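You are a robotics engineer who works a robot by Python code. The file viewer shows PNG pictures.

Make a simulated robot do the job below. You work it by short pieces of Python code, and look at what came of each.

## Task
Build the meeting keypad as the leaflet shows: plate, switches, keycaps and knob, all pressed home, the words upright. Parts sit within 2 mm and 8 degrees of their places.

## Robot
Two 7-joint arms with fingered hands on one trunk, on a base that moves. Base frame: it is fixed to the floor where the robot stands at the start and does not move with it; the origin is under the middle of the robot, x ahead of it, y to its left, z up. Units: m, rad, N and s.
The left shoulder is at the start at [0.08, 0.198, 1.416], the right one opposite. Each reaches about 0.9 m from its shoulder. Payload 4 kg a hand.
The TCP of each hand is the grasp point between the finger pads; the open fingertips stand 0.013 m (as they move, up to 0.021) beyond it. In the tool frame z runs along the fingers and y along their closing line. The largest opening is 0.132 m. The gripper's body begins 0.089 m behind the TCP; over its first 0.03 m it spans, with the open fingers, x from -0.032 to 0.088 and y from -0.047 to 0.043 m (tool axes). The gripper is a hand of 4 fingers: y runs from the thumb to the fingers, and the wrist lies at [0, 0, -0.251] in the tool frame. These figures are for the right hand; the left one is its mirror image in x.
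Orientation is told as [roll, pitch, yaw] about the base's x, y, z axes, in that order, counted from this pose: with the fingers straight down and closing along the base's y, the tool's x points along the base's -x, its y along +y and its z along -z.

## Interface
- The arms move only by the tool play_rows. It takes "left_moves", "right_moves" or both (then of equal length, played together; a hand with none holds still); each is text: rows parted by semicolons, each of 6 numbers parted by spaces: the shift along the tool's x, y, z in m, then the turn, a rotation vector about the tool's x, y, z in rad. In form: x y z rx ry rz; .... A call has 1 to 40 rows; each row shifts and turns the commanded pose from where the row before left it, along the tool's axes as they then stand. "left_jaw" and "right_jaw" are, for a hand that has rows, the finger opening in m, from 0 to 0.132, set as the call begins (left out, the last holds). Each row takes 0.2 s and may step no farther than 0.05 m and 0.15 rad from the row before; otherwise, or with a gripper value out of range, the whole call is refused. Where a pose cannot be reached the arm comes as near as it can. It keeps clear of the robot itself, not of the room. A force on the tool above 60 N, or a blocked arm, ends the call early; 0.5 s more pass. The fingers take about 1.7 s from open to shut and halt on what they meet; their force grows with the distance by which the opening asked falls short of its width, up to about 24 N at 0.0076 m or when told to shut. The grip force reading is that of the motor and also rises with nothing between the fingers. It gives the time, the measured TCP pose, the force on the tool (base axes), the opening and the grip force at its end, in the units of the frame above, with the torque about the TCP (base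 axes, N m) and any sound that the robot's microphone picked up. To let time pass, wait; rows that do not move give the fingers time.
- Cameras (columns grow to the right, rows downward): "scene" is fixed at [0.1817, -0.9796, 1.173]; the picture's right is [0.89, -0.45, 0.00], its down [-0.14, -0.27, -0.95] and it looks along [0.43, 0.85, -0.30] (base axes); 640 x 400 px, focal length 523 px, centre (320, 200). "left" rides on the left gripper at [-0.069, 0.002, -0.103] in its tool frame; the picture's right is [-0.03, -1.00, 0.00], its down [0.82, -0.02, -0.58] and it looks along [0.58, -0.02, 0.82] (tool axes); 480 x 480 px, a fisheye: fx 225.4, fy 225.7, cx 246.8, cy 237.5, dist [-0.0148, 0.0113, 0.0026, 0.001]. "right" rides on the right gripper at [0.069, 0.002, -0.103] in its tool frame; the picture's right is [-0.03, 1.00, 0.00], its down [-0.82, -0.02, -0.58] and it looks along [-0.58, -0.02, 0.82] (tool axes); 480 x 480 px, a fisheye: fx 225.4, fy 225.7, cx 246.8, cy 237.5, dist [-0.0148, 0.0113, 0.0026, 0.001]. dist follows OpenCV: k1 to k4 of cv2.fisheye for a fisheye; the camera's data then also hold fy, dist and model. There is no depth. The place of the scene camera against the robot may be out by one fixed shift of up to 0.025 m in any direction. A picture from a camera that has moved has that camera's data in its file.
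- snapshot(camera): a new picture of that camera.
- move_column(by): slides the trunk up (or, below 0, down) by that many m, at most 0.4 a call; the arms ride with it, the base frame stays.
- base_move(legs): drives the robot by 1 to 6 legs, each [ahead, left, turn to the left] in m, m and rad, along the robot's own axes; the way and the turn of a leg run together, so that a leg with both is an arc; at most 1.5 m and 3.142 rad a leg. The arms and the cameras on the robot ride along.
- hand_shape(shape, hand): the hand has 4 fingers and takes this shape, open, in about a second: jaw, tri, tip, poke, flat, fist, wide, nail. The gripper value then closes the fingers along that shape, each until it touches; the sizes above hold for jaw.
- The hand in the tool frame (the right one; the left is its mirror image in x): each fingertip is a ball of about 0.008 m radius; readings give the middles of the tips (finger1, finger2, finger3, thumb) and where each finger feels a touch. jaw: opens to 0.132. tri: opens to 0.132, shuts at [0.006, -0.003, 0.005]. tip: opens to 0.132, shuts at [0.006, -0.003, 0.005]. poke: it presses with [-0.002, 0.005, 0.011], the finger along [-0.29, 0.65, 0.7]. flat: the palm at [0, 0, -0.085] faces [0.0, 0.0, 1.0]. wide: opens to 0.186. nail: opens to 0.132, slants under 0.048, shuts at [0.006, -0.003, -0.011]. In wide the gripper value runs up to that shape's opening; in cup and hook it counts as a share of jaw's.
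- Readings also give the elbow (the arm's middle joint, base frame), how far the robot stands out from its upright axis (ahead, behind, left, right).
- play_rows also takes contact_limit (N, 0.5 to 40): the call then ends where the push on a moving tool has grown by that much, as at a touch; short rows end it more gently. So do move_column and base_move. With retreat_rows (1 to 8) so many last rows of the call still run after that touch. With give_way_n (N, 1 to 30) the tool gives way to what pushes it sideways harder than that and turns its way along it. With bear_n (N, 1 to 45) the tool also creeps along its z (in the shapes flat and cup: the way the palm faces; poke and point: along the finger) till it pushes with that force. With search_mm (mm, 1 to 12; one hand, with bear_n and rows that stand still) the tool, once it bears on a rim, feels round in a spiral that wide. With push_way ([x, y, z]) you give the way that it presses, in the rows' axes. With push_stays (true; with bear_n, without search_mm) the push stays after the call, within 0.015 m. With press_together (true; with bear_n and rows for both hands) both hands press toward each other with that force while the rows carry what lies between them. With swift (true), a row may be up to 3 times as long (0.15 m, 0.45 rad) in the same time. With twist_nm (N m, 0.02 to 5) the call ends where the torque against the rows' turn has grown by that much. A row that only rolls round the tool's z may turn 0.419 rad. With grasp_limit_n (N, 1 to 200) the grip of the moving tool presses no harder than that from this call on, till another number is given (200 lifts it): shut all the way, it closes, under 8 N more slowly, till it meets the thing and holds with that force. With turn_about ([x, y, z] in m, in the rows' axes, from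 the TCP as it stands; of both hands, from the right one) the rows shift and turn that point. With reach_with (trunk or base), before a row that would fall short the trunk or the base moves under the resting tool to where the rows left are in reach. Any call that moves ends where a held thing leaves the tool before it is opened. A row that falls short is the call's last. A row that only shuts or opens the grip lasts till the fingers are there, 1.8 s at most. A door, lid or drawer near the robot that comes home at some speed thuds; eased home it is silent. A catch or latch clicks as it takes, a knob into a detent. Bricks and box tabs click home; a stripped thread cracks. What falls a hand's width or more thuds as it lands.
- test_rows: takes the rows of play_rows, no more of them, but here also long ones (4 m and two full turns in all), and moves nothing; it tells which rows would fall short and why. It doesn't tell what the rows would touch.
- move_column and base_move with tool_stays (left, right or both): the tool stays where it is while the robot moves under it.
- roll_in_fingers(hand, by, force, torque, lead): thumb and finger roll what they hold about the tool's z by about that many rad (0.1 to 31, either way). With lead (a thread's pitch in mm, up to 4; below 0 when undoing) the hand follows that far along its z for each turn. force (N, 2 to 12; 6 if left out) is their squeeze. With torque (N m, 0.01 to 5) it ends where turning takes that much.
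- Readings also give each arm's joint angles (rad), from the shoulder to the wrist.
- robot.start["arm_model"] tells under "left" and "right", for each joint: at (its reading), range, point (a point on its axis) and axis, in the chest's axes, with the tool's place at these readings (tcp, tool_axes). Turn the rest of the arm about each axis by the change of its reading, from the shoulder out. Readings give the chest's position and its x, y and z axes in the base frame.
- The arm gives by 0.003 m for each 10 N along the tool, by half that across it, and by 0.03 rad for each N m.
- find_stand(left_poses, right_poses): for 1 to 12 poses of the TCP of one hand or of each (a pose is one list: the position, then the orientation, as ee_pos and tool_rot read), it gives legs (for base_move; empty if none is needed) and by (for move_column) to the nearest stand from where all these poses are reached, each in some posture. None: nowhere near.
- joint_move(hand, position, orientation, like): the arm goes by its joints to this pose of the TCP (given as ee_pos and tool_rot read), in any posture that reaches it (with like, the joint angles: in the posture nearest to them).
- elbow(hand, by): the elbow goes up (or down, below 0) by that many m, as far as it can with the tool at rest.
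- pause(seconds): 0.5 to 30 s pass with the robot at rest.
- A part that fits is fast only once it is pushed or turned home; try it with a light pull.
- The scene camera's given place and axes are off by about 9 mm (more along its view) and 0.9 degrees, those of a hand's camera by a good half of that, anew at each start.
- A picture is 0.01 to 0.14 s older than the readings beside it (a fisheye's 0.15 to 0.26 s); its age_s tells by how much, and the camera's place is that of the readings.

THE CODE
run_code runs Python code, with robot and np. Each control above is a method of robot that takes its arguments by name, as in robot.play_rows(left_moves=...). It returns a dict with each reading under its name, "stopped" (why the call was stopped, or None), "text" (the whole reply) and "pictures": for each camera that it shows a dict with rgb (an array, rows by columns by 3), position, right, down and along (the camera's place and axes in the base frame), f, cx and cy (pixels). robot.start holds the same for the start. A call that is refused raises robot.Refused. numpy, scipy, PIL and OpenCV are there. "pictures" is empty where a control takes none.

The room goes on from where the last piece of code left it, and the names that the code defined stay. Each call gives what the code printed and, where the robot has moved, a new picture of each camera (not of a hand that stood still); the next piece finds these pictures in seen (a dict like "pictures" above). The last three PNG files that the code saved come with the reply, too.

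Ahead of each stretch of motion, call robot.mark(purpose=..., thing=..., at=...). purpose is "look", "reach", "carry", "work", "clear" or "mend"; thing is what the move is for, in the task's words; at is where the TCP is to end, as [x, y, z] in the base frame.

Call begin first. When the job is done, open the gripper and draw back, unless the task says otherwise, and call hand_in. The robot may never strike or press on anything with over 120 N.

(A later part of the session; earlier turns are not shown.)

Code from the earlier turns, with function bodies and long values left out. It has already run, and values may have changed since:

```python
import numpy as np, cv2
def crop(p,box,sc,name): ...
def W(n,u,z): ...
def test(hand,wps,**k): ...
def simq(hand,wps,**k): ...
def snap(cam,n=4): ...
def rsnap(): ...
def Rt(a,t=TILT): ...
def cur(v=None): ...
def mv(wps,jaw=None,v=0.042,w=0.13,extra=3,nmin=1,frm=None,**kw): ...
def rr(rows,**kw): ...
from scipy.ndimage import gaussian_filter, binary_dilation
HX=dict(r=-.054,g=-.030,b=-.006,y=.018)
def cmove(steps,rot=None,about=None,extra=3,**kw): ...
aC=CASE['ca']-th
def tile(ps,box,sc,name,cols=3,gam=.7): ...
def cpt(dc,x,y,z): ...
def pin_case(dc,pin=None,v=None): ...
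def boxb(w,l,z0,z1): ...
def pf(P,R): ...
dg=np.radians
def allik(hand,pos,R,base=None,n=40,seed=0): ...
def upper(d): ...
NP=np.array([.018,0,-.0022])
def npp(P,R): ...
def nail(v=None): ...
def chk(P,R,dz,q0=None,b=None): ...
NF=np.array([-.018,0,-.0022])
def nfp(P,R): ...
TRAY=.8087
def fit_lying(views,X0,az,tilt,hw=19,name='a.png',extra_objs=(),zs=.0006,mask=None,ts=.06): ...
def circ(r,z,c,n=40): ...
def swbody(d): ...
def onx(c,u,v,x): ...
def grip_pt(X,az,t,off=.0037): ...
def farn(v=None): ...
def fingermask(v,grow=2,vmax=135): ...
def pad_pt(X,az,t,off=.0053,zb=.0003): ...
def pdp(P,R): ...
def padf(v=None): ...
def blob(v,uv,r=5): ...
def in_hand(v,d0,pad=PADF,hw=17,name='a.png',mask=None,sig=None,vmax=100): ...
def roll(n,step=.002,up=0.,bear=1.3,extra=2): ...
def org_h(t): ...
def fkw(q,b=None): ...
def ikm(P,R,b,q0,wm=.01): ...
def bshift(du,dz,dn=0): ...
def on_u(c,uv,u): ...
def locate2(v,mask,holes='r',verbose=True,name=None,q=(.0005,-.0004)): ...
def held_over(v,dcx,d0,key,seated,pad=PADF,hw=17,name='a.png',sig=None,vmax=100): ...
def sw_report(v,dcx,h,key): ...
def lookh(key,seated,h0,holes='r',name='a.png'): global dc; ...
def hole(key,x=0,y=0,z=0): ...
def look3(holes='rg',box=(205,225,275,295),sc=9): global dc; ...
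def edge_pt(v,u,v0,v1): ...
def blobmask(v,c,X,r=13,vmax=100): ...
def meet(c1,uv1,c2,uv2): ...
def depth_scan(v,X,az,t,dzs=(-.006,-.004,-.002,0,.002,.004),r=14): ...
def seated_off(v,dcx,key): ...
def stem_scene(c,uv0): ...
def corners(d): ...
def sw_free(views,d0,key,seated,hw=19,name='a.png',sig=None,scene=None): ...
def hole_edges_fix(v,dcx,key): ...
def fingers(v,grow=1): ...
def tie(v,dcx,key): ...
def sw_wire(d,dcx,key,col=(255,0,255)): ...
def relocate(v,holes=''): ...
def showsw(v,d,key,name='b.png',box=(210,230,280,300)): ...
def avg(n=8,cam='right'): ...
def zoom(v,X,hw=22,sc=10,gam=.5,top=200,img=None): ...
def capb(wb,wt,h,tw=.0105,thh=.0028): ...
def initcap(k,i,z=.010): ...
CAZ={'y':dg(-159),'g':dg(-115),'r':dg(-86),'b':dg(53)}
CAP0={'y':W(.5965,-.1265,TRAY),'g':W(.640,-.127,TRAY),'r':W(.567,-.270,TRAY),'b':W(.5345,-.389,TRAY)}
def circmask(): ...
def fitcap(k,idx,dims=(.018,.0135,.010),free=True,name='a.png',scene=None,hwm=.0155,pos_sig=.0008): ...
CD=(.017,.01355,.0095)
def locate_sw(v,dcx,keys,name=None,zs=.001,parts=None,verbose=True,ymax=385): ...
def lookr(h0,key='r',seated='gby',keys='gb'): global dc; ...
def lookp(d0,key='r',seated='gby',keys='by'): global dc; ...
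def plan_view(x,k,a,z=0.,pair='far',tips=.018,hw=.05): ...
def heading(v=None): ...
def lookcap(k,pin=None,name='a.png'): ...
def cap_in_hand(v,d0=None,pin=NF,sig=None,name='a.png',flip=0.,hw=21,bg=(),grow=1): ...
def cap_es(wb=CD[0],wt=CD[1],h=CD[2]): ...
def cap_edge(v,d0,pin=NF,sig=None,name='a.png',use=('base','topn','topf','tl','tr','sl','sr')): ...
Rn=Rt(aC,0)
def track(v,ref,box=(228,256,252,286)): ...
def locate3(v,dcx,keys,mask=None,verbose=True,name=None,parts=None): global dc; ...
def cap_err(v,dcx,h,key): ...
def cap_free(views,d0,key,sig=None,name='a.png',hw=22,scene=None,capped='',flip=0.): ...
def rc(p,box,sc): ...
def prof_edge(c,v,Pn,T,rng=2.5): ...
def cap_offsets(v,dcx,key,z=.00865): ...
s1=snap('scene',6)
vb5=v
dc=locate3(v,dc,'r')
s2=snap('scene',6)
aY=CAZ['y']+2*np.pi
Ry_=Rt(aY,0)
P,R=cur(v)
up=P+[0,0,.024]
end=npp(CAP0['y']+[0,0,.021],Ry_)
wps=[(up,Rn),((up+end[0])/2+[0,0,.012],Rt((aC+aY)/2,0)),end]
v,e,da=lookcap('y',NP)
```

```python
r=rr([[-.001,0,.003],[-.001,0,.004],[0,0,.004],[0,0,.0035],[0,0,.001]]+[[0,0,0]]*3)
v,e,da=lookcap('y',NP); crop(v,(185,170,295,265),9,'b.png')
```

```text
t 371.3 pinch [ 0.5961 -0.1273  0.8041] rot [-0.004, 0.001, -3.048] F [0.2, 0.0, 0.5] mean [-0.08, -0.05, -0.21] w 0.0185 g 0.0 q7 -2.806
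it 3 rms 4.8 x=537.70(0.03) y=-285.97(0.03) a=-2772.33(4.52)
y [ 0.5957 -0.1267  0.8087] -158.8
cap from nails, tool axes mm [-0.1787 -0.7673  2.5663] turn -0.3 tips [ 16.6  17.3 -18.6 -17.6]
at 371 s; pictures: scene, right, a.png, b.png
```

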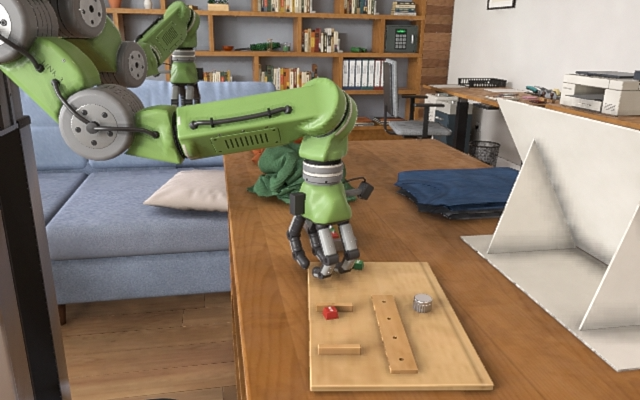

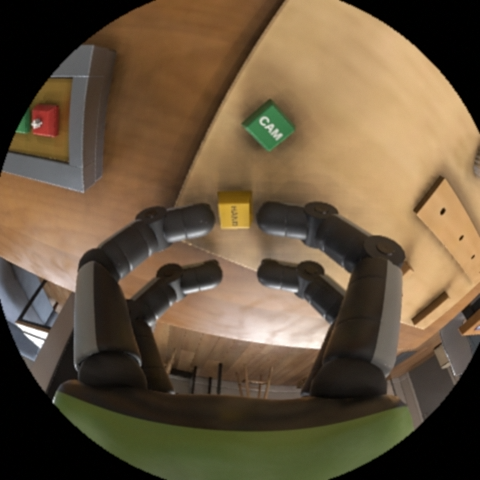

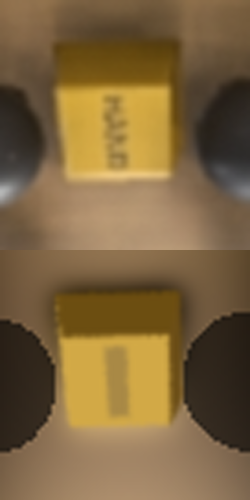

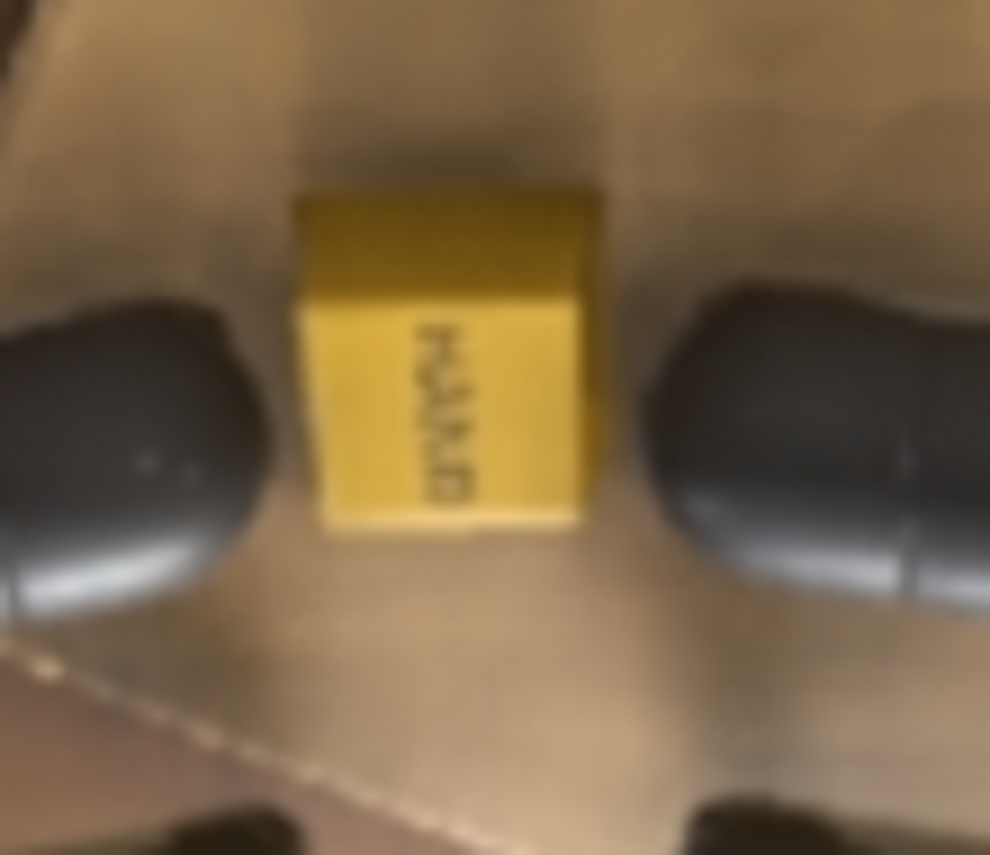

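```python
r=rr([[0,-.0003,.001]]+[[0,0,.001]]*4+[[0,0,0]]*2,contact_limit=2.2)
v,e,da=lookcap('y',NP); vy0=v
hy0=cap_in_hand(v,dict(x=e[0],y=e[1],z=-.001,a=0,r=0,t=0),pin=NP,sig=dict(x=.002,y=.002,a=.06),hw=25,name='c.png')
for z0 in (-.0025,0.0005): h_=cap_in_hand(v,dict(hy0,z=z0,x=hy0['x']-(z0+.001)*.55),pin=NP,sig=dict(x=.002,y=.002,a=.06),hw=25,name='c.png'); print(z0,h_['_cost'])
print(hy0['_cost'])
```

```text
t 373.1 pinch [ 0.596  -0.1268  0.8005] rot [-0.002, 0.001, -3.048] F [0.4, -0.3, 2.1] mean [0.21, -0.28, 1.37] w 0.0186 g 0.1 q7 -2.791
  | right_touch: [[0.0186, 0.0169, -0.0023], -, -, [0.0178, -0.0165, -0.0037]]
it 4 rms 5.5 x=537.31(0.03) y=-287.08(0.04) a=-2769.00(4.63)
y [ 0.5956 -0.1279  0.8087] -158.7
cap from nails, tool axes mm [-0.746   0.8771 -1.0485] turn -0.1 tips [ 16.6  17.3 -18.6 -17.6]
it 1 rms 3.8 x=-0.80(0.03) y=0.86(0.04) a=2.17(4.73)
  deg a,r,t [0.1 0.  0. ]
it 1 rms 4.0 x=0.03(0.03) y=0.89(0.04) a=-1.06(4.61)
  deg a,r,t [-0.1  0.   0. ]
-0.0025 356.6369895903724
it 1 rms 3.7 x=-1.62(0.03) y=0.85(0.03) a=2.48(4.87)
  deg a,r,t [0.1 0.  0. ]
0.0005 338.78124010876775
340.6344527988566
at 373 s; pictures: scene, right, a.png, c.png
```

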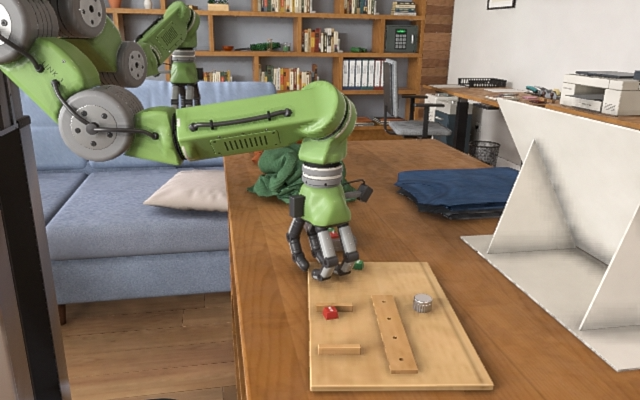

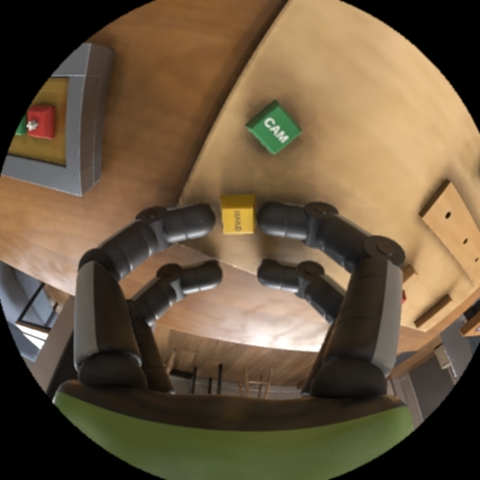

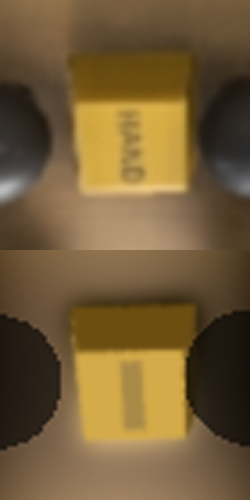

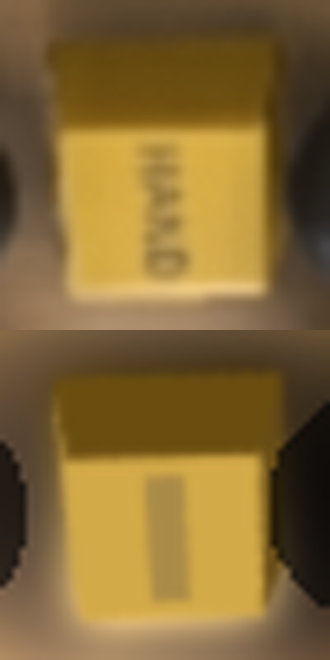

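```python
r=rr([[0,0,-.0006]]+[[0,0,0]]*6,right_jaw=.008,grasp_limit_n=5)
v=rsnap(); vy1=v; print(v['tips']*1e3)
hy1=cap_in_hand(v,dict(hy0,y=0,z=-.0007),pin=NP,sig=dict(x=.002,y=.002,a=.06),hw=25,name='a.png'); tile([vy0,v],(195,180,285,250),8,'b.png',cols=2)
```

```text
t 374.6 pinch [ 0.5957 -0.1272  0.8009] rot [-0.004, 0.001, -3.048] F [-0.5, 0.1, -0.6] mean [0.17, 0.43, 0.08] w 0.0109 g 5.4 q7 -2.794
  | right_touch: [[0.0189, 0.0091, -0.0062], -, -, [0.019, -0.008, -0.0072]]
[[ 17.6  14.  -11. ]
 [-18.4   9.3 -13.1]
 [-17.8  -9.7 -13. ]
 [ 19.3 -14.3 -10.8]]
it 3 rms 4.6 x=-0.91(0.04) y=-0.16(0.05) a=7.32(6.07)
  deg a,r,t [0.4 0.  0. ]
at 375 s; pictures: scene, right, a.png, b.png
```

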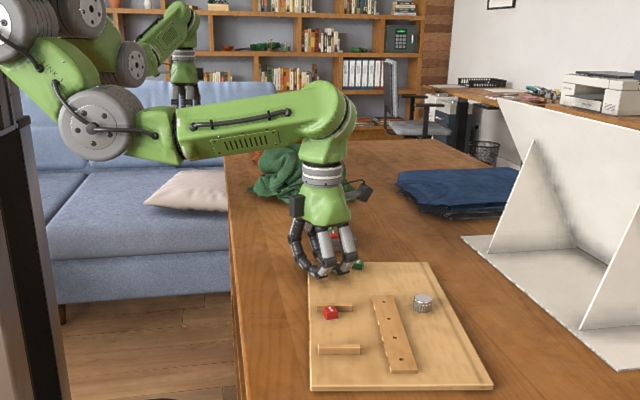

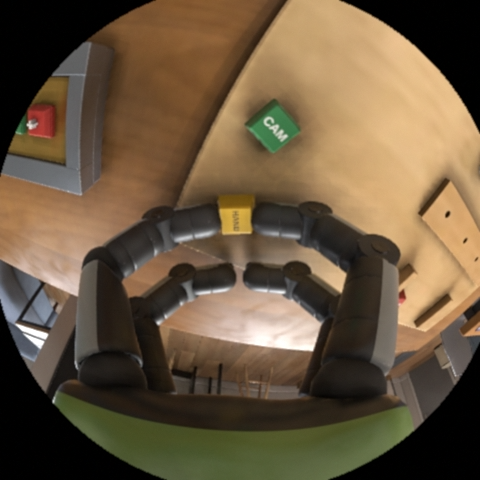

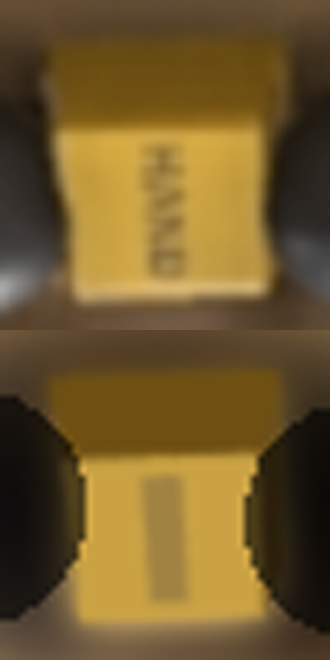

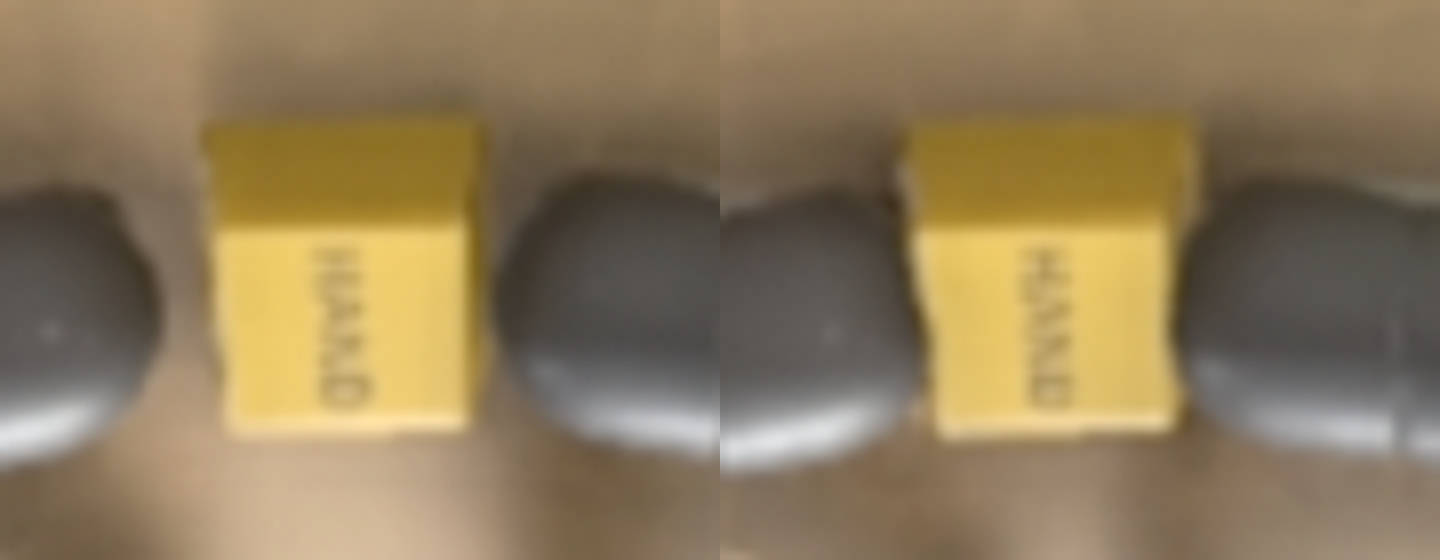

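```python
P,R=cur(v); tgt=cpt(dc,HX['y']+.0004-.001,-.0002,.0185); end=npp(tgt,Rn); up=P+[0,0,.03]
robot.mark(purpose='carry',thing='yellow keycap',at=npp(cpt(dc,HX['y']+.0004,-.0002,.007),Rn)[0].round(4).tolist())
mid=(up+end[0])/2; mid[2]=.853; pre=end[0]+W(0,-.02,0); pre[2]=.851
wps=[(P+[0,0,.012],R),(mid,Rt((aC+aY)/2,0)),(pre,Rt(aC+.12,0)),end]
r=mv(wps,v=.02,w=.14,extra=3)
v=rsnap(); vy2=v; print('shift px',track(v,vy1,(228,207,246,232)))
dc=locate3(v,dc,'rg',name='a.png'); print(pin_case(dc,NP,v))
hy=dict(X=NP+[hy1['x'],hy1['y'],hy1['z']],R=hy1['R']); X,ya=cap_err(v,dc,hy,'y'); crop(v,(180,150,300,310),6,'b.png')
```

```text
t 378.7 pinch [0.6215 0.0546 0.8327] rot [-0.004, 0.004, 1.327] F [-0.1, 0.2, 0.5] mean [0.14, 0.3, -0.29] w 0.0109 g 4.8 q7 -0.496
  | right_touch: [[0.0187, 0.0083, -0.0075], -, -, [0.0193, -0.0078, -0.0067]]
Traceback (most recent call last):
  File "code260", line 6, in <module>
    v=rsnap(); vy2=v; print('shift px',track(v,vy1,(228,207,246,232)))
                                       ~~~~~^^^^^^^^^^^^^^^^^^^^^^^^^
  File "code237", line 6, in track
    wm=np.array([[1,0,4],[0,1,4]],np.float32); cc,wm=cv2.findTransformECC(a,b,wm,cv2.MOTION_TRANSLATION,(3,100,1e-5),None,1); return wm[:,2]-4,cc
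                                                     ~~~~~~~~~~~~~~~~~~~~^^^^^^^^^^^^^^^^^^^^^^^^^^^^^^^^^^^^^^^^^^^^^^^^^^^
cv2.error: OpenCV(4.12.0) /io/opencv/modules/video/src/ecc.cpp:589: error: (-7:Iterations do not converge) The algorithm stopped before its convergence. The correlation is going to be minimized. Images may be uncorrelated or non-overlapped in function 'findTransformECC'
at 379 s; pictures: scene, right
```

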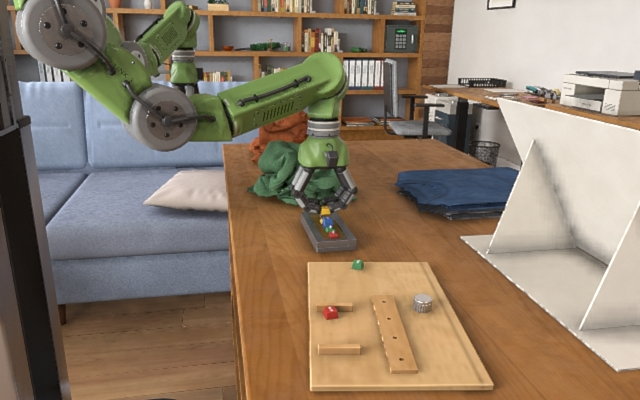

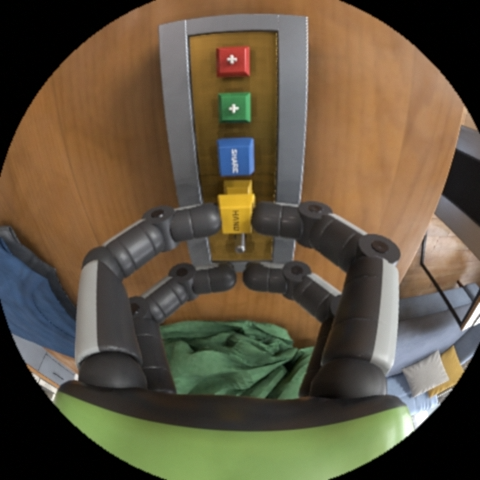

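```python
def hp(im): g=im.astype(np.float32).mean(-1); return g-gaussian_filter(g,2.5)
def track(v,ref,box=(228,256,252,286)):
    a=hp(ref['rgb'])[box[1]:box[3],box[0]:box[2]]; b=hp(v['rgb'])[box[1]-5:box[3]+5,box[0]-5:box[2]+5]
    m=cv2.matchTemplate(cv2.resize(b,None,fx=8,fy=8,interpolation=cv2.INTER_CUBIC),cv2.resize(a,None,fx=8,fy=8,interpolation=cv2.INTER_CUBIC),cv2.TM_CCOEFF_NORMED); _,mx,_,loc=cv2.minMaxLoc(m); return np.array(loc)/8-5,round(mx,2)
print('shift px',track(v,vy1,(231,210,242,232)))
dc=locate3(v,dc,'rg',name='a.png'); print(pin_case(dc,NP,v),dc['qx'],dc['qy'])
hy=dict(X=NP+[hy1['x'],hy1['y'],hy1['z']],R=hy1['R']); X,ya=cap_err(v,dc,hy,'y'); tile([vy1,v],(195,170,285,250),8,'b.png',cols=2)
cB=cap_free([(v,dc)],dict(x=0,y=0,z=.0056,a=0,r=0,t=0),'b',sig=dict(x=.0002,y=.001,z=.002,a=.05),name='c.png',hw=24)
```

```text
shift px (array([ 0.   , -0.375]), 0.77)
n 73 of 73 rms px 0.12 cx=607.73(0.04) cy=-137.01(0.06) cz=823.33(0.09) ca=1322.88(0.86) cr=0.04(1.99) cp=-2.89(2.06)
it 2 rms 4.2 x=-0.27(0.02) y=0.24(0.02)
it 2 rms 3.2 x=-0.14(0.03) y=0.37(0.02)
[18.8464 -0.1221 16.4937] 0.0002908394257537289 -9.370736559555264e-05
cap base from stem axis mm [ 1.466  -0.182  17.1887] yaw 0.6 tilt [0.4 0.2]
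it 6 rms 4.6 x=-0.79(0.04) y=0.21(0.02) z=9.30(0.10) a=-1.71(2.60)
deg a,r,t [-0.1  0.   0. ]
at 379 s; pictures: a.png, b.png, c.png
```

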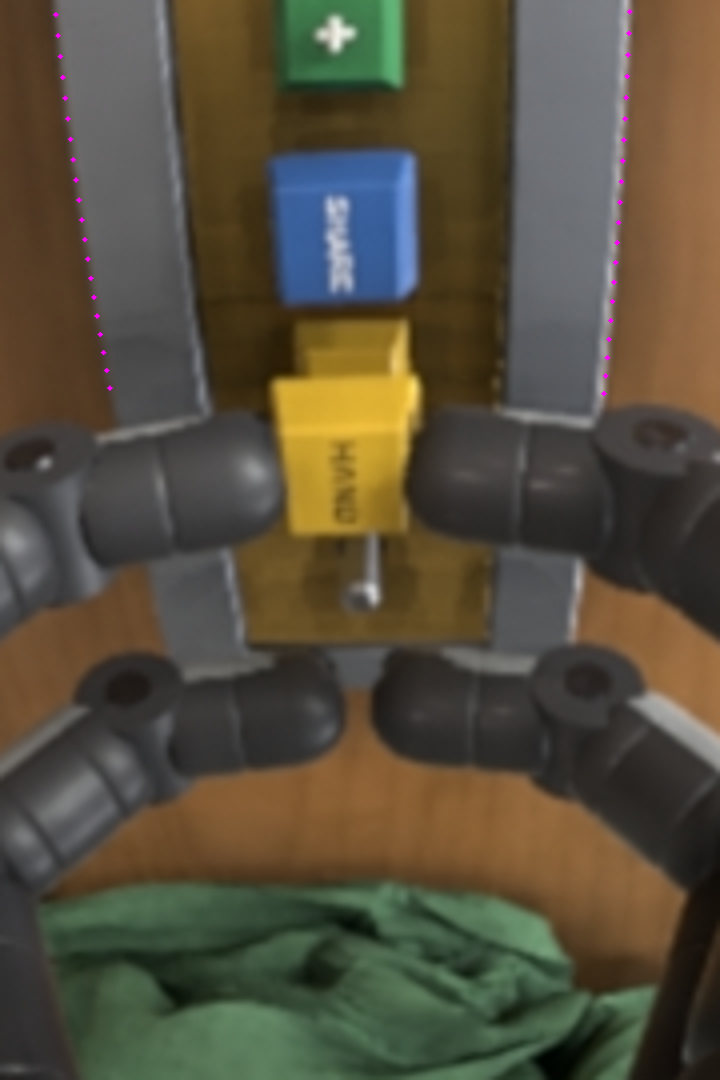

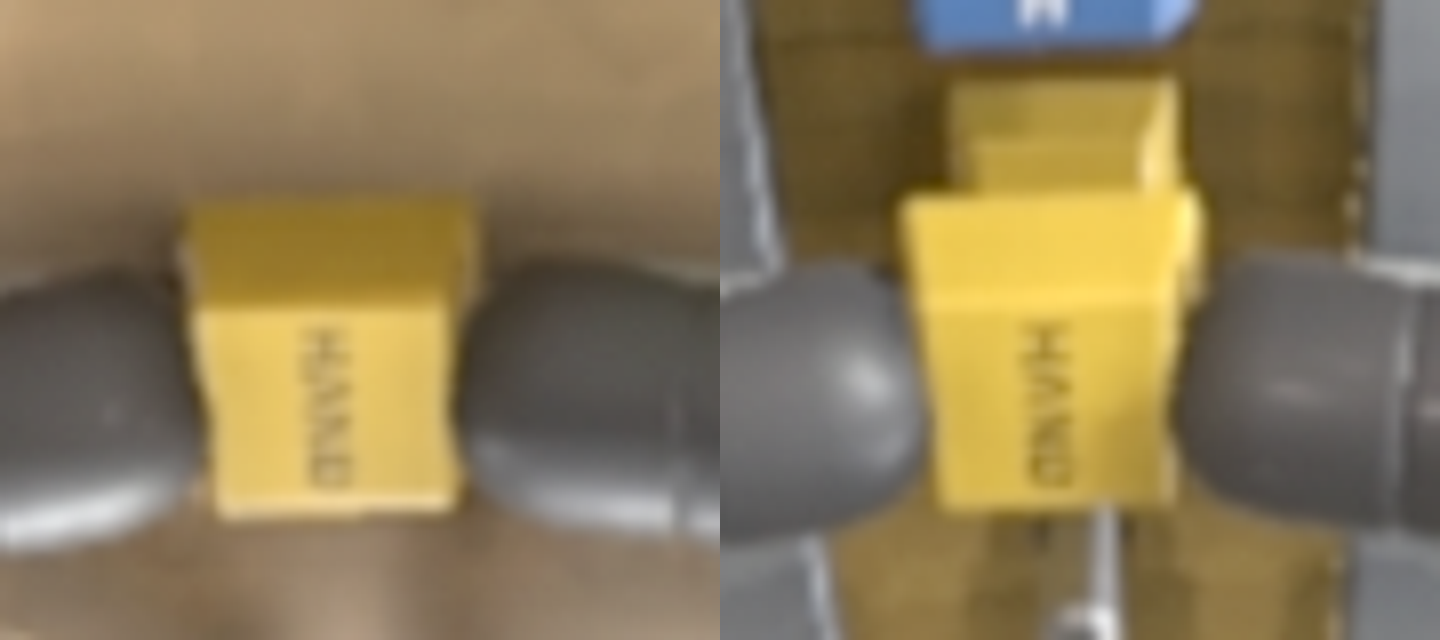

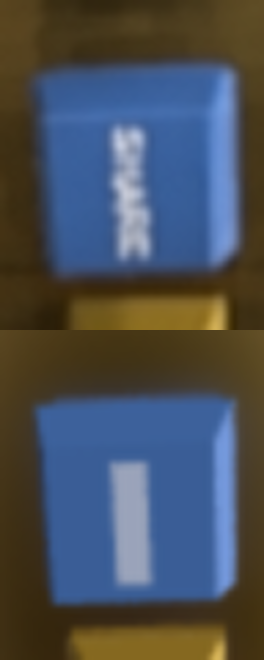

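```python
hy=dict(X=NP+[hy1['x']+.0003,hy1['y'],-.0009],R=hy1['R'])
r=cmove([[-.0002,.0001,-.0025],[-.0002,.0001,-.003],[0,0,-.0013]],rot=[0,0,dg(-.5)],about=NP,extra=3)
v=rsnap(); print('shift px',track(v,vy2,(231,210,242,232))); dc=locate3(v,dc,'rg'); X,ya=cap_err(v,dc,hy,'y'); crop(v,(185,165,295,295),7,'b.png')
```

```text
t 380.0 pinch [0.622  0.0521 0.8263] rot [-0.004, 0.005, 1.319] F [-0.7, -0.4, -0.7] mean [-0.01, -0.25, -0.08] w 0.0109 g 4.6 q7 -0.475
  | right_touch: [[0.0184, 0.0082, -0.0067], -, -, [0.0195, -0.008, -0.007]]
shift px (array([0., 0.]), 1.0)
n 69 of 69 rms px 0.12 cx=607.65(0.04) cy=-138.27(0.06) cz=822.84(0.09) ca=1323.47(0.91) cr=0.20(1.99) cp=-3.53(2.07)
it 3 rms 4.3 x=-0.29(0.02) y=0.27(0.02)
it 2 rms 3.1 x=-0.26(0.02) y=0.33(0.02)
cap base from stem axis mm [ 0.0049 -0.3927 11.4531] yaw 0.1 tilt [0.5 0.3]
at 380 s; pictures: scene, right, b.png
```

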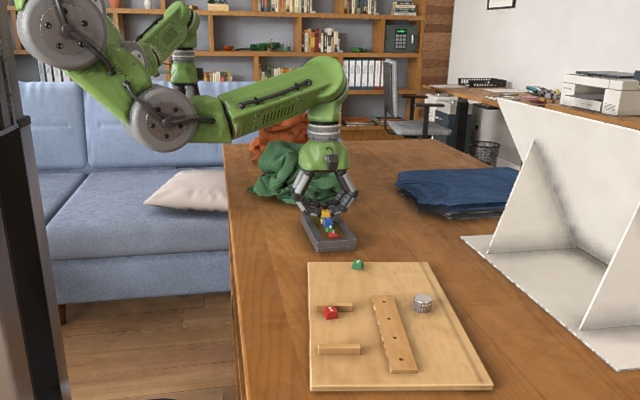

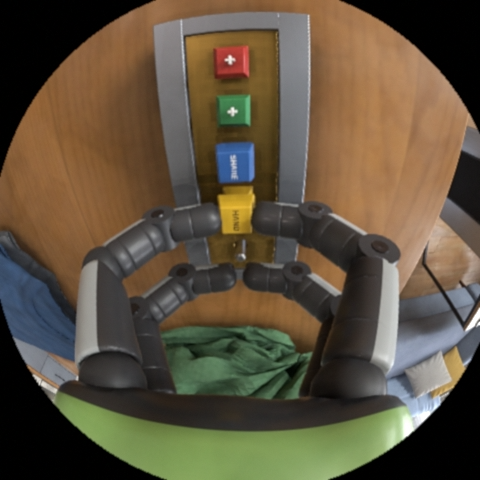

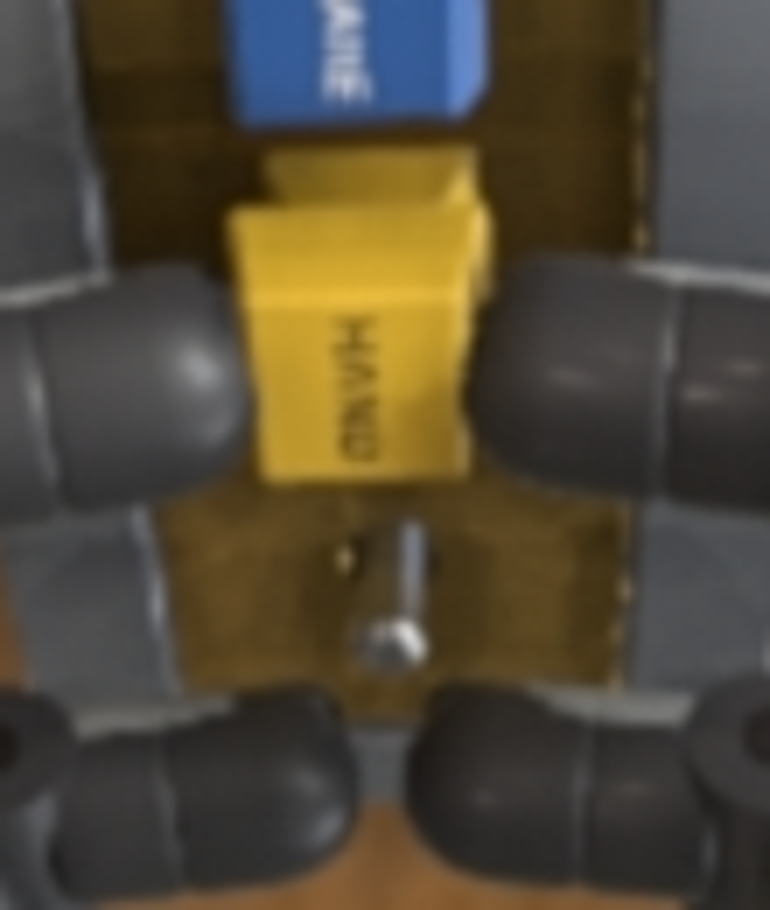

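```python
r=cmove([[0,.00015,-.001],[0,.0001,-.001]]+[[0,0,-.001]]*5,extra=2,contact_limit=3)
v=rsnap(); sh=track(v,vy2,(231,210,242,232)); print('shift px',sh); dc=locate3(v,dc,'rg'); X,ya=cap_err(v,dc,hy,'y'); crop(v,(185,165,295,295),7,'b.png')
```

```text
t 382.0 pinch [0.6224 0.0531 0.8189] rot [-0.004, 0.005, 1.319] F [0.7, -0.1, 1.1] mean [0.88, -0.79, 1.51] w 0.0109 g 5.2 q7 -0.456
  | right_touch: [[0.0197, 0.0072, -0.0058], -, -, [0.0193, -0.0074, -0.0067]]
  | heard: snap
shift px (array([-0.375,  0.   ]), 0.9)
n 67 of 67 rms px 0.14 cx=608.55(0.04) cy=-138.13(0.06) cz=821.40(0.09) ca=1323.53(0.93) cr=0.23(1.99) cp=-5.21(2.04)
it 2 rms 4.4 x=-0.27(0.02) y=0.24(0.02)
it 2 rms 3.0 x=-0.14(0.02) y=0.35(0.02)
cap base from stem axis mm [0.538  0.0959 5.4631] yaw 0.2 tilt [0.6 0.3]
at 382 s; pictures: scene, right, b.png
```

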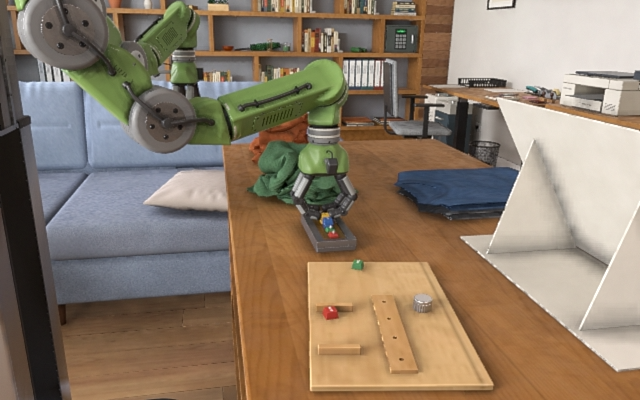

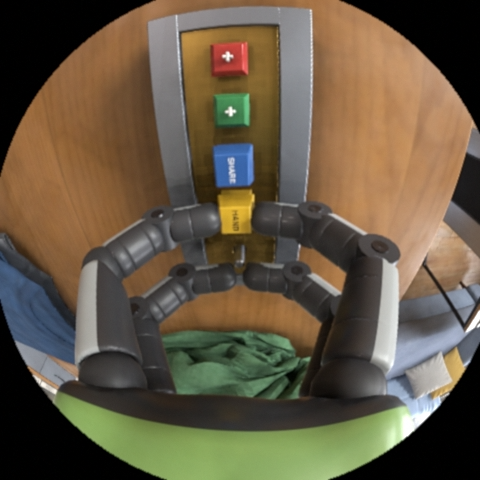

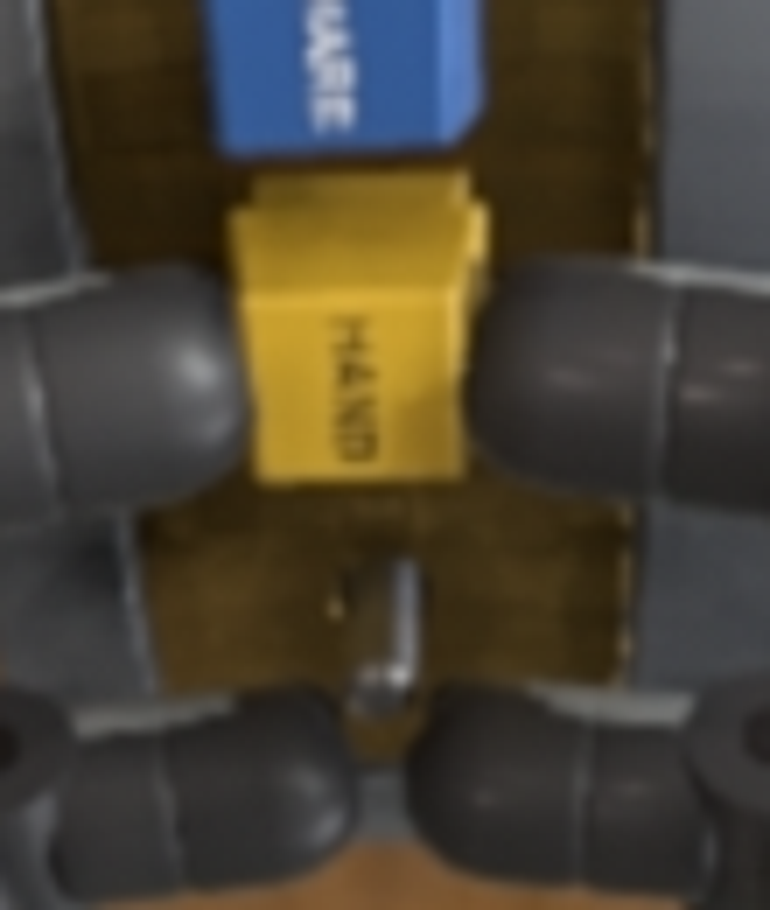

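```python
P,R=cur(v)
robot.mark(purpose='work',thing='yellow keycap',at=P.round(4).tolist())
r=rr([[0,0,0]]*4,bear_n=8,grasp_limit_n=7)
v=rsnap(); dc=locate3(v,dc,'rg',verbose=False); print(pin_case(dc,NP,v),track(v,vy2,(231,210,242,232))); _=cap_offsets(v,dc,'y',z=.0056)
r=rr([[0,0,-.002],[0,0,-.0015],[0,0,-.001]]+[[0,0,0]]*3)
v=rsnap(); dc=locate3(v,dc,'rg',verbose=False); print(pin_case(dc,NP,v),track(v,vy2,(231,210,242,232))); _=cap_offsets(v,dc,'y',z=.0056)
```

```text
t 383.0 pinch [0.6222 0.0535 0.8187] rot [-0.008, 0.008, 1.319] F [-1.6, -1.5, 8.5] mean [-0.34, -0.77, 6.31] w 0.0109 g 7.2 q7 -0.449
  | right_touch: [[0.0187, 0.0087, -0.0053], [-0.0135, 0.0028, -0.0067], [-0.0135, -0.0038, -0.0059], [0.0193, -0.0087, -0.0056]]
[18.1303  0.0378  3.814 ] (array([-1.   ,  0.375]), 0.85)
{'sw near': (np.float64(-1.82), np.float64(4.2)), 'cap near': (np.float64(-1.98), np.float64(3.1)), 'cap far': (np.float64(0.73), np.float64(5.1)), 'sw -y': (np.float64(-0.02), np.float64(3.1)), 'sw +y': (np.float64(1.28), np.float64(6.8)), 'cap -y': (np.float64(-0.38), np.float64(4.8)), 'cap +y': (np.float64(0.43), np.float64(9.2))}
t 384.3 pinch [0.6214 0.053  0.8213] rot [-0.001, 0.005, 1.318] F [0.5, 0.5, -1.8] mean [0.56, -0.29, -1.95] w 0.0095 g 5.3 q7 -0.459
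  | right_touch: [[0.0201, 0.008, -0.0047], [-0.0143, 0.0034, -0.006], [-0.0142, -0.0023, -0.006], [0.0188, -0.0083, -0.0072]]
[18.1004  0.3157  4.9793] (array([-1.25, -0.75]), 0.87)
{'sw near': (np.float64(-1.82), np.float64(4.0)), 'cap near': (np.float64(-1.98), np.float64(3.5)), 'cap far': (np.float64(0.68), np.float64(4.7)), 'sw -y': (np.float64(0.03), np.float64(2.8)), 'sw +y': (np.float64(0.98), np.float64(5.0)), 'cap -y': (np.float64(-0.38), np.float64(4.6)), 'cap +y': (np.float64(0.38), np.float64(6.3))}
at 384 s; pictures: scene
```

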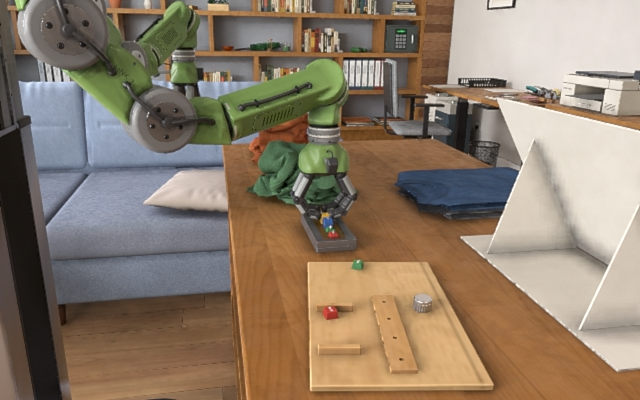

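```python
gg=fitcap('g',[vy0,vy1],CD,False,name='c.png'); CAP0['g']=np.array([gg['x'],gg['y'],TRAY]); CAZ['g']=gg['a']
aG=CAZ['g']+np.pi; Rg_=Rt(aG,0); P,R=cur(v); print(np.degrees(aG))
up=P+[0,0,.026]; end=npp(CAP0['g']+[0,0,.021],Rg_)
robot.mark(purpose='clear',thing='yellow keycap',at=up.round(4).tolist())
r=rr([[0,0,0],[0,0,0],[0,0,-.002],[0,0,-.008]],right_jaw=.019,grasp_limit_n=20)
mid=(up+end[0])/2; mid[2]=.850
wps=[(up,Rn),(mid,Rt((aC+aG)/2,0)),end]
robot.mark(purpose='reach',thing='green keycap',at=npp(CAP0['g'],Rg_)[0].round(4).tolist())
r=mv(wps,v=.025,w=.14,extra=3)
v,e,da=lookcap('g',NP)
```

```text
it 6 rms 5.1 x=579.92(0.56) y=-299.59(0.56) a=-2044.47(3.15) x0=-0.06(0.56) y0=-0.00(0.56) x1=-0.01(0.56) y1=-0.04(0.56)
g [ 0.64   -0.1281  0.8087] -117.1
62.86069733274855
t 386.3 pinch [0.6209 0.0522 0.8312] rot [-0.003, 0.006, 1.319] F [-0.6, -0.6, 0.0] mean None w 0.0185 g 0.2 q7 -0.489
t 389.0 pinch [ 0.6418 -0.1283  0.8203] rot [0.004, -0.001, 0.815] F [0.8, 0.2, -0.4] mean [0.02, -0.37, -0.12] w 0.0186 g 0.0 q7 -0.393
it 6 rms 3.9 x=583.06(0.03) y=-299.33(0.03) a=-2040.95(4.89)
g [ 0.643  -0.127   0.8087] -116.9
cap from nails, tool axes mm [-1.63   -0.5357 18.7637] turn 0.4 tips [ 16.7  15.6 -17.9 -17.4]
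at 389 s; pictures: scene, right, c.png, a.png
```

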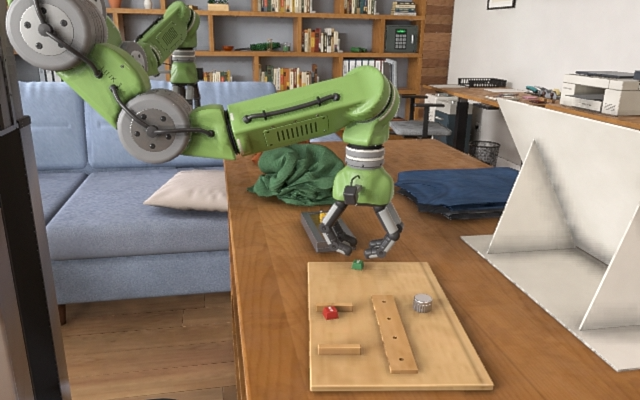

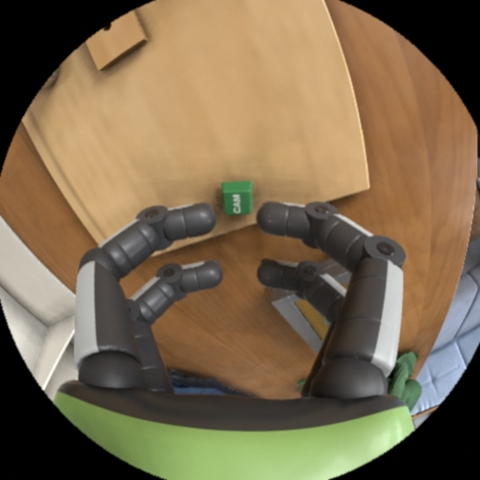

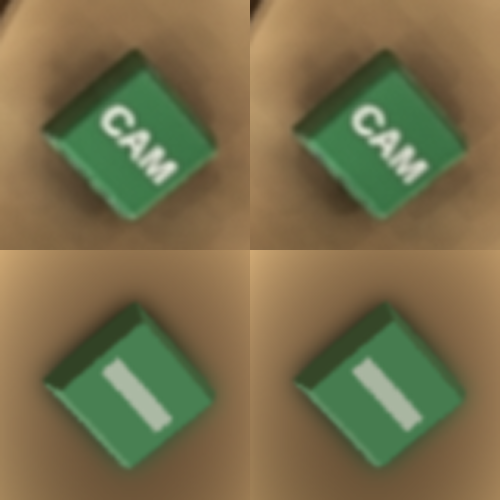

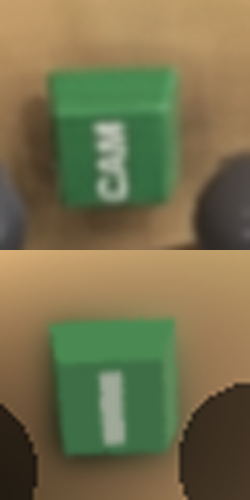

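```python
r=rr([[-.0005,-.0001,.003],[-.0004,0,.004],[0,0,.004],[0,0,.003],[0,0,.001]]+[[0,0,0]]*3)
v,e,da=lookcap('g',NP)
```

```text
t 390.7 pinch [ 0.642  -0.1269  0.807 ] rot [0.004, 0.0, 0.815] F [0.5, 0.3, -0.3] mean [0.1, 0.38, 0.02] w 0.0186 g 0.0 q7 -0.351
it 3 rms 4.7 x=583.30(0.03) y=-298.67(0.03) a=-2044.87(4.73)
g [ 0.643  -0.1263  0.8087] -117.2
cap from nails, tool axes mm [-1.0377 -0.6367  5.512 ] turn 0.1 tips [ 16.7  15.6 -17.9 -17.4]
at 391 s; pictures: scene, right, a.png
```

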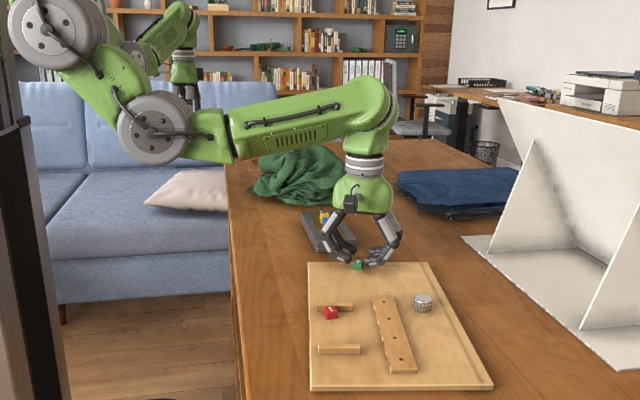

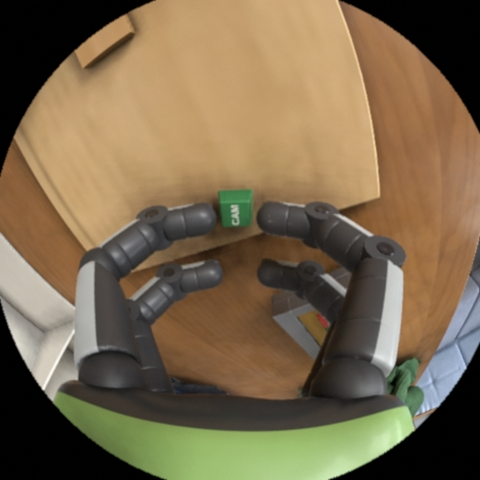

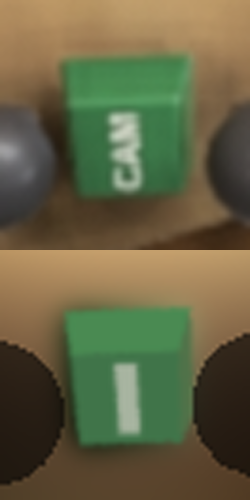

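```python
r=rr([[-.0002,-.0002,.0025],[0,0,.0015]]+[[0,0,.001]]*3+[[0,0,0]]*2,contact_limit=2.2)
v,e,da=lookcap('g',NP); vg0=v
hg0=cap_in_hand(v,dict(x=e[0],y=e[1],z=-.001,a=0,r=0,t=0),pin=NP,sig=dict(x=.002,y=.002,a=.06),hw=25,name='c.png')
```

```text
t 392.3 pinch [ 0.6408 -0.1275  0.8002] rot [0.004, 0.0, 0.815] F [0.5, 0.7, 1.6] mean [-0.38, 0.12, 1.36] w 0.0189 g 0.2 q7 -0.335
  | right_touch: [[0.0172, 0.0171, -0.0025], -, -, [0.0193, -0.0167, -0.0026]]
it 2 rms 4.7 x=582.84(0.03) y=-298.44(0.03) a=-2037.79(4.67)
g [ 0.6425 -0.1262  0.8087] -116.8
cap from nails, tool axes mm [-1.9382 -0.8711 -1.3267] turn 0.5 tips [ 16.7  15.6 -17.9 -17.4]
it 3 rms 5.1 x=-2.13(0.04) y=-0.81(0.03) a=1.33(5.09)
  deg a,r,t [0.1 0.  0. ]
at 392 s; pictures: scene, right, a.png, c.png
```

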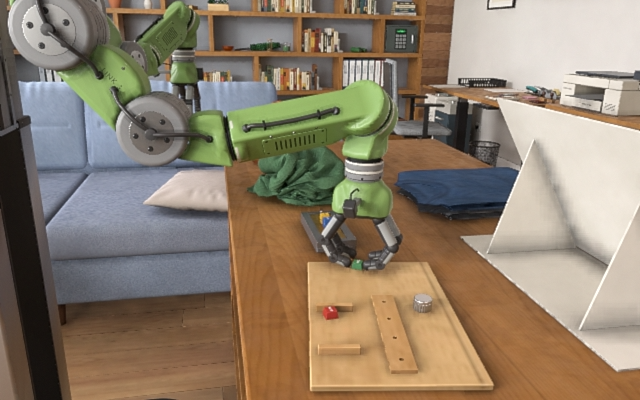

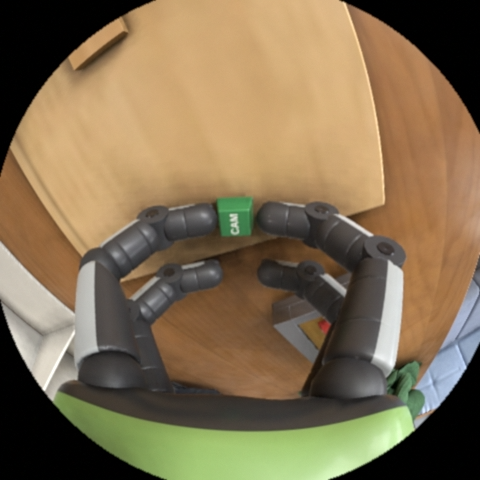

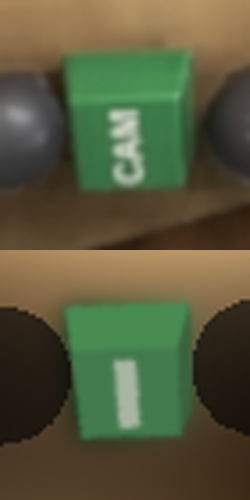

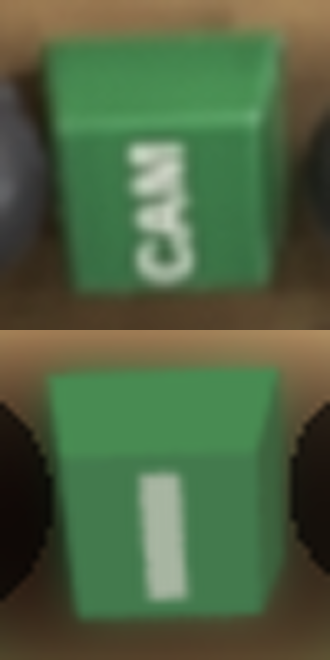

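```python
r=rr([[-.0007,-.0002,-.0005],[-.0007,-.0001,0],[0,0,0]])
r=rr([[0,0,0]]*6,right_jaw=.008,grasp_limit_n=5)
v=rsnap(); vg1=v; print(v['tips']*1e3); zin=(TRAY-nail(v)[2])*-1; print('nail above TRAY by reading',(cur(v)[0]+cur(v)[1]@NP)[2]-TRAY)
hg1=cap_in_hand(v,dict(hg0,x=-.0004,y=0,z=-.0008),pin=NP,sig=dict(x=.002,y=.002,a=.06),hw=25,name='a.png'); tile([vg0,v],(195,180,285,250),8,'b.png',cols=2)
```

```text
t 393.0 pinch [ 0.6431 -0.1263  0.7997] rot [0.004, 0.0, 0.815] F [-0.5, 0.4, 0.3] mean None w 0.0193 g 0.0 q7 -0.33
  | right_touch: [-, -, -, [0.0202, -0.0161, -0.0031]]
t 394.8 pinch [ 0.642  -0.1259  0.8   ] rot [0.004, 0.0, 0.815] F [-0.6, -0.5, 1.8] mean [0.23, -0.02, 1.06] w 0.0096 g 5.1 q7 -0.328
  | right_touch: [[0.0192, 0.0071, -0.0051], -, -, [0.0192, -0.008, -0.0068]]
[[ 18.   14.3 -11.1]
 [-18.    9.1 -13.3]
 [-17.9  -9.4 -12.8]
 [ 19.4 -13.9 -11.1]]
nail above TRAY by reading -0.0015135828131298545
it 3 rms 5.8 x=0.44(0.03) y=-0.34(0.03) a=-17.81(5.17)
  deg a,r,t [-1.  0.  0.]
at 395 s; pictures: scene, right, a.png, b.png
```

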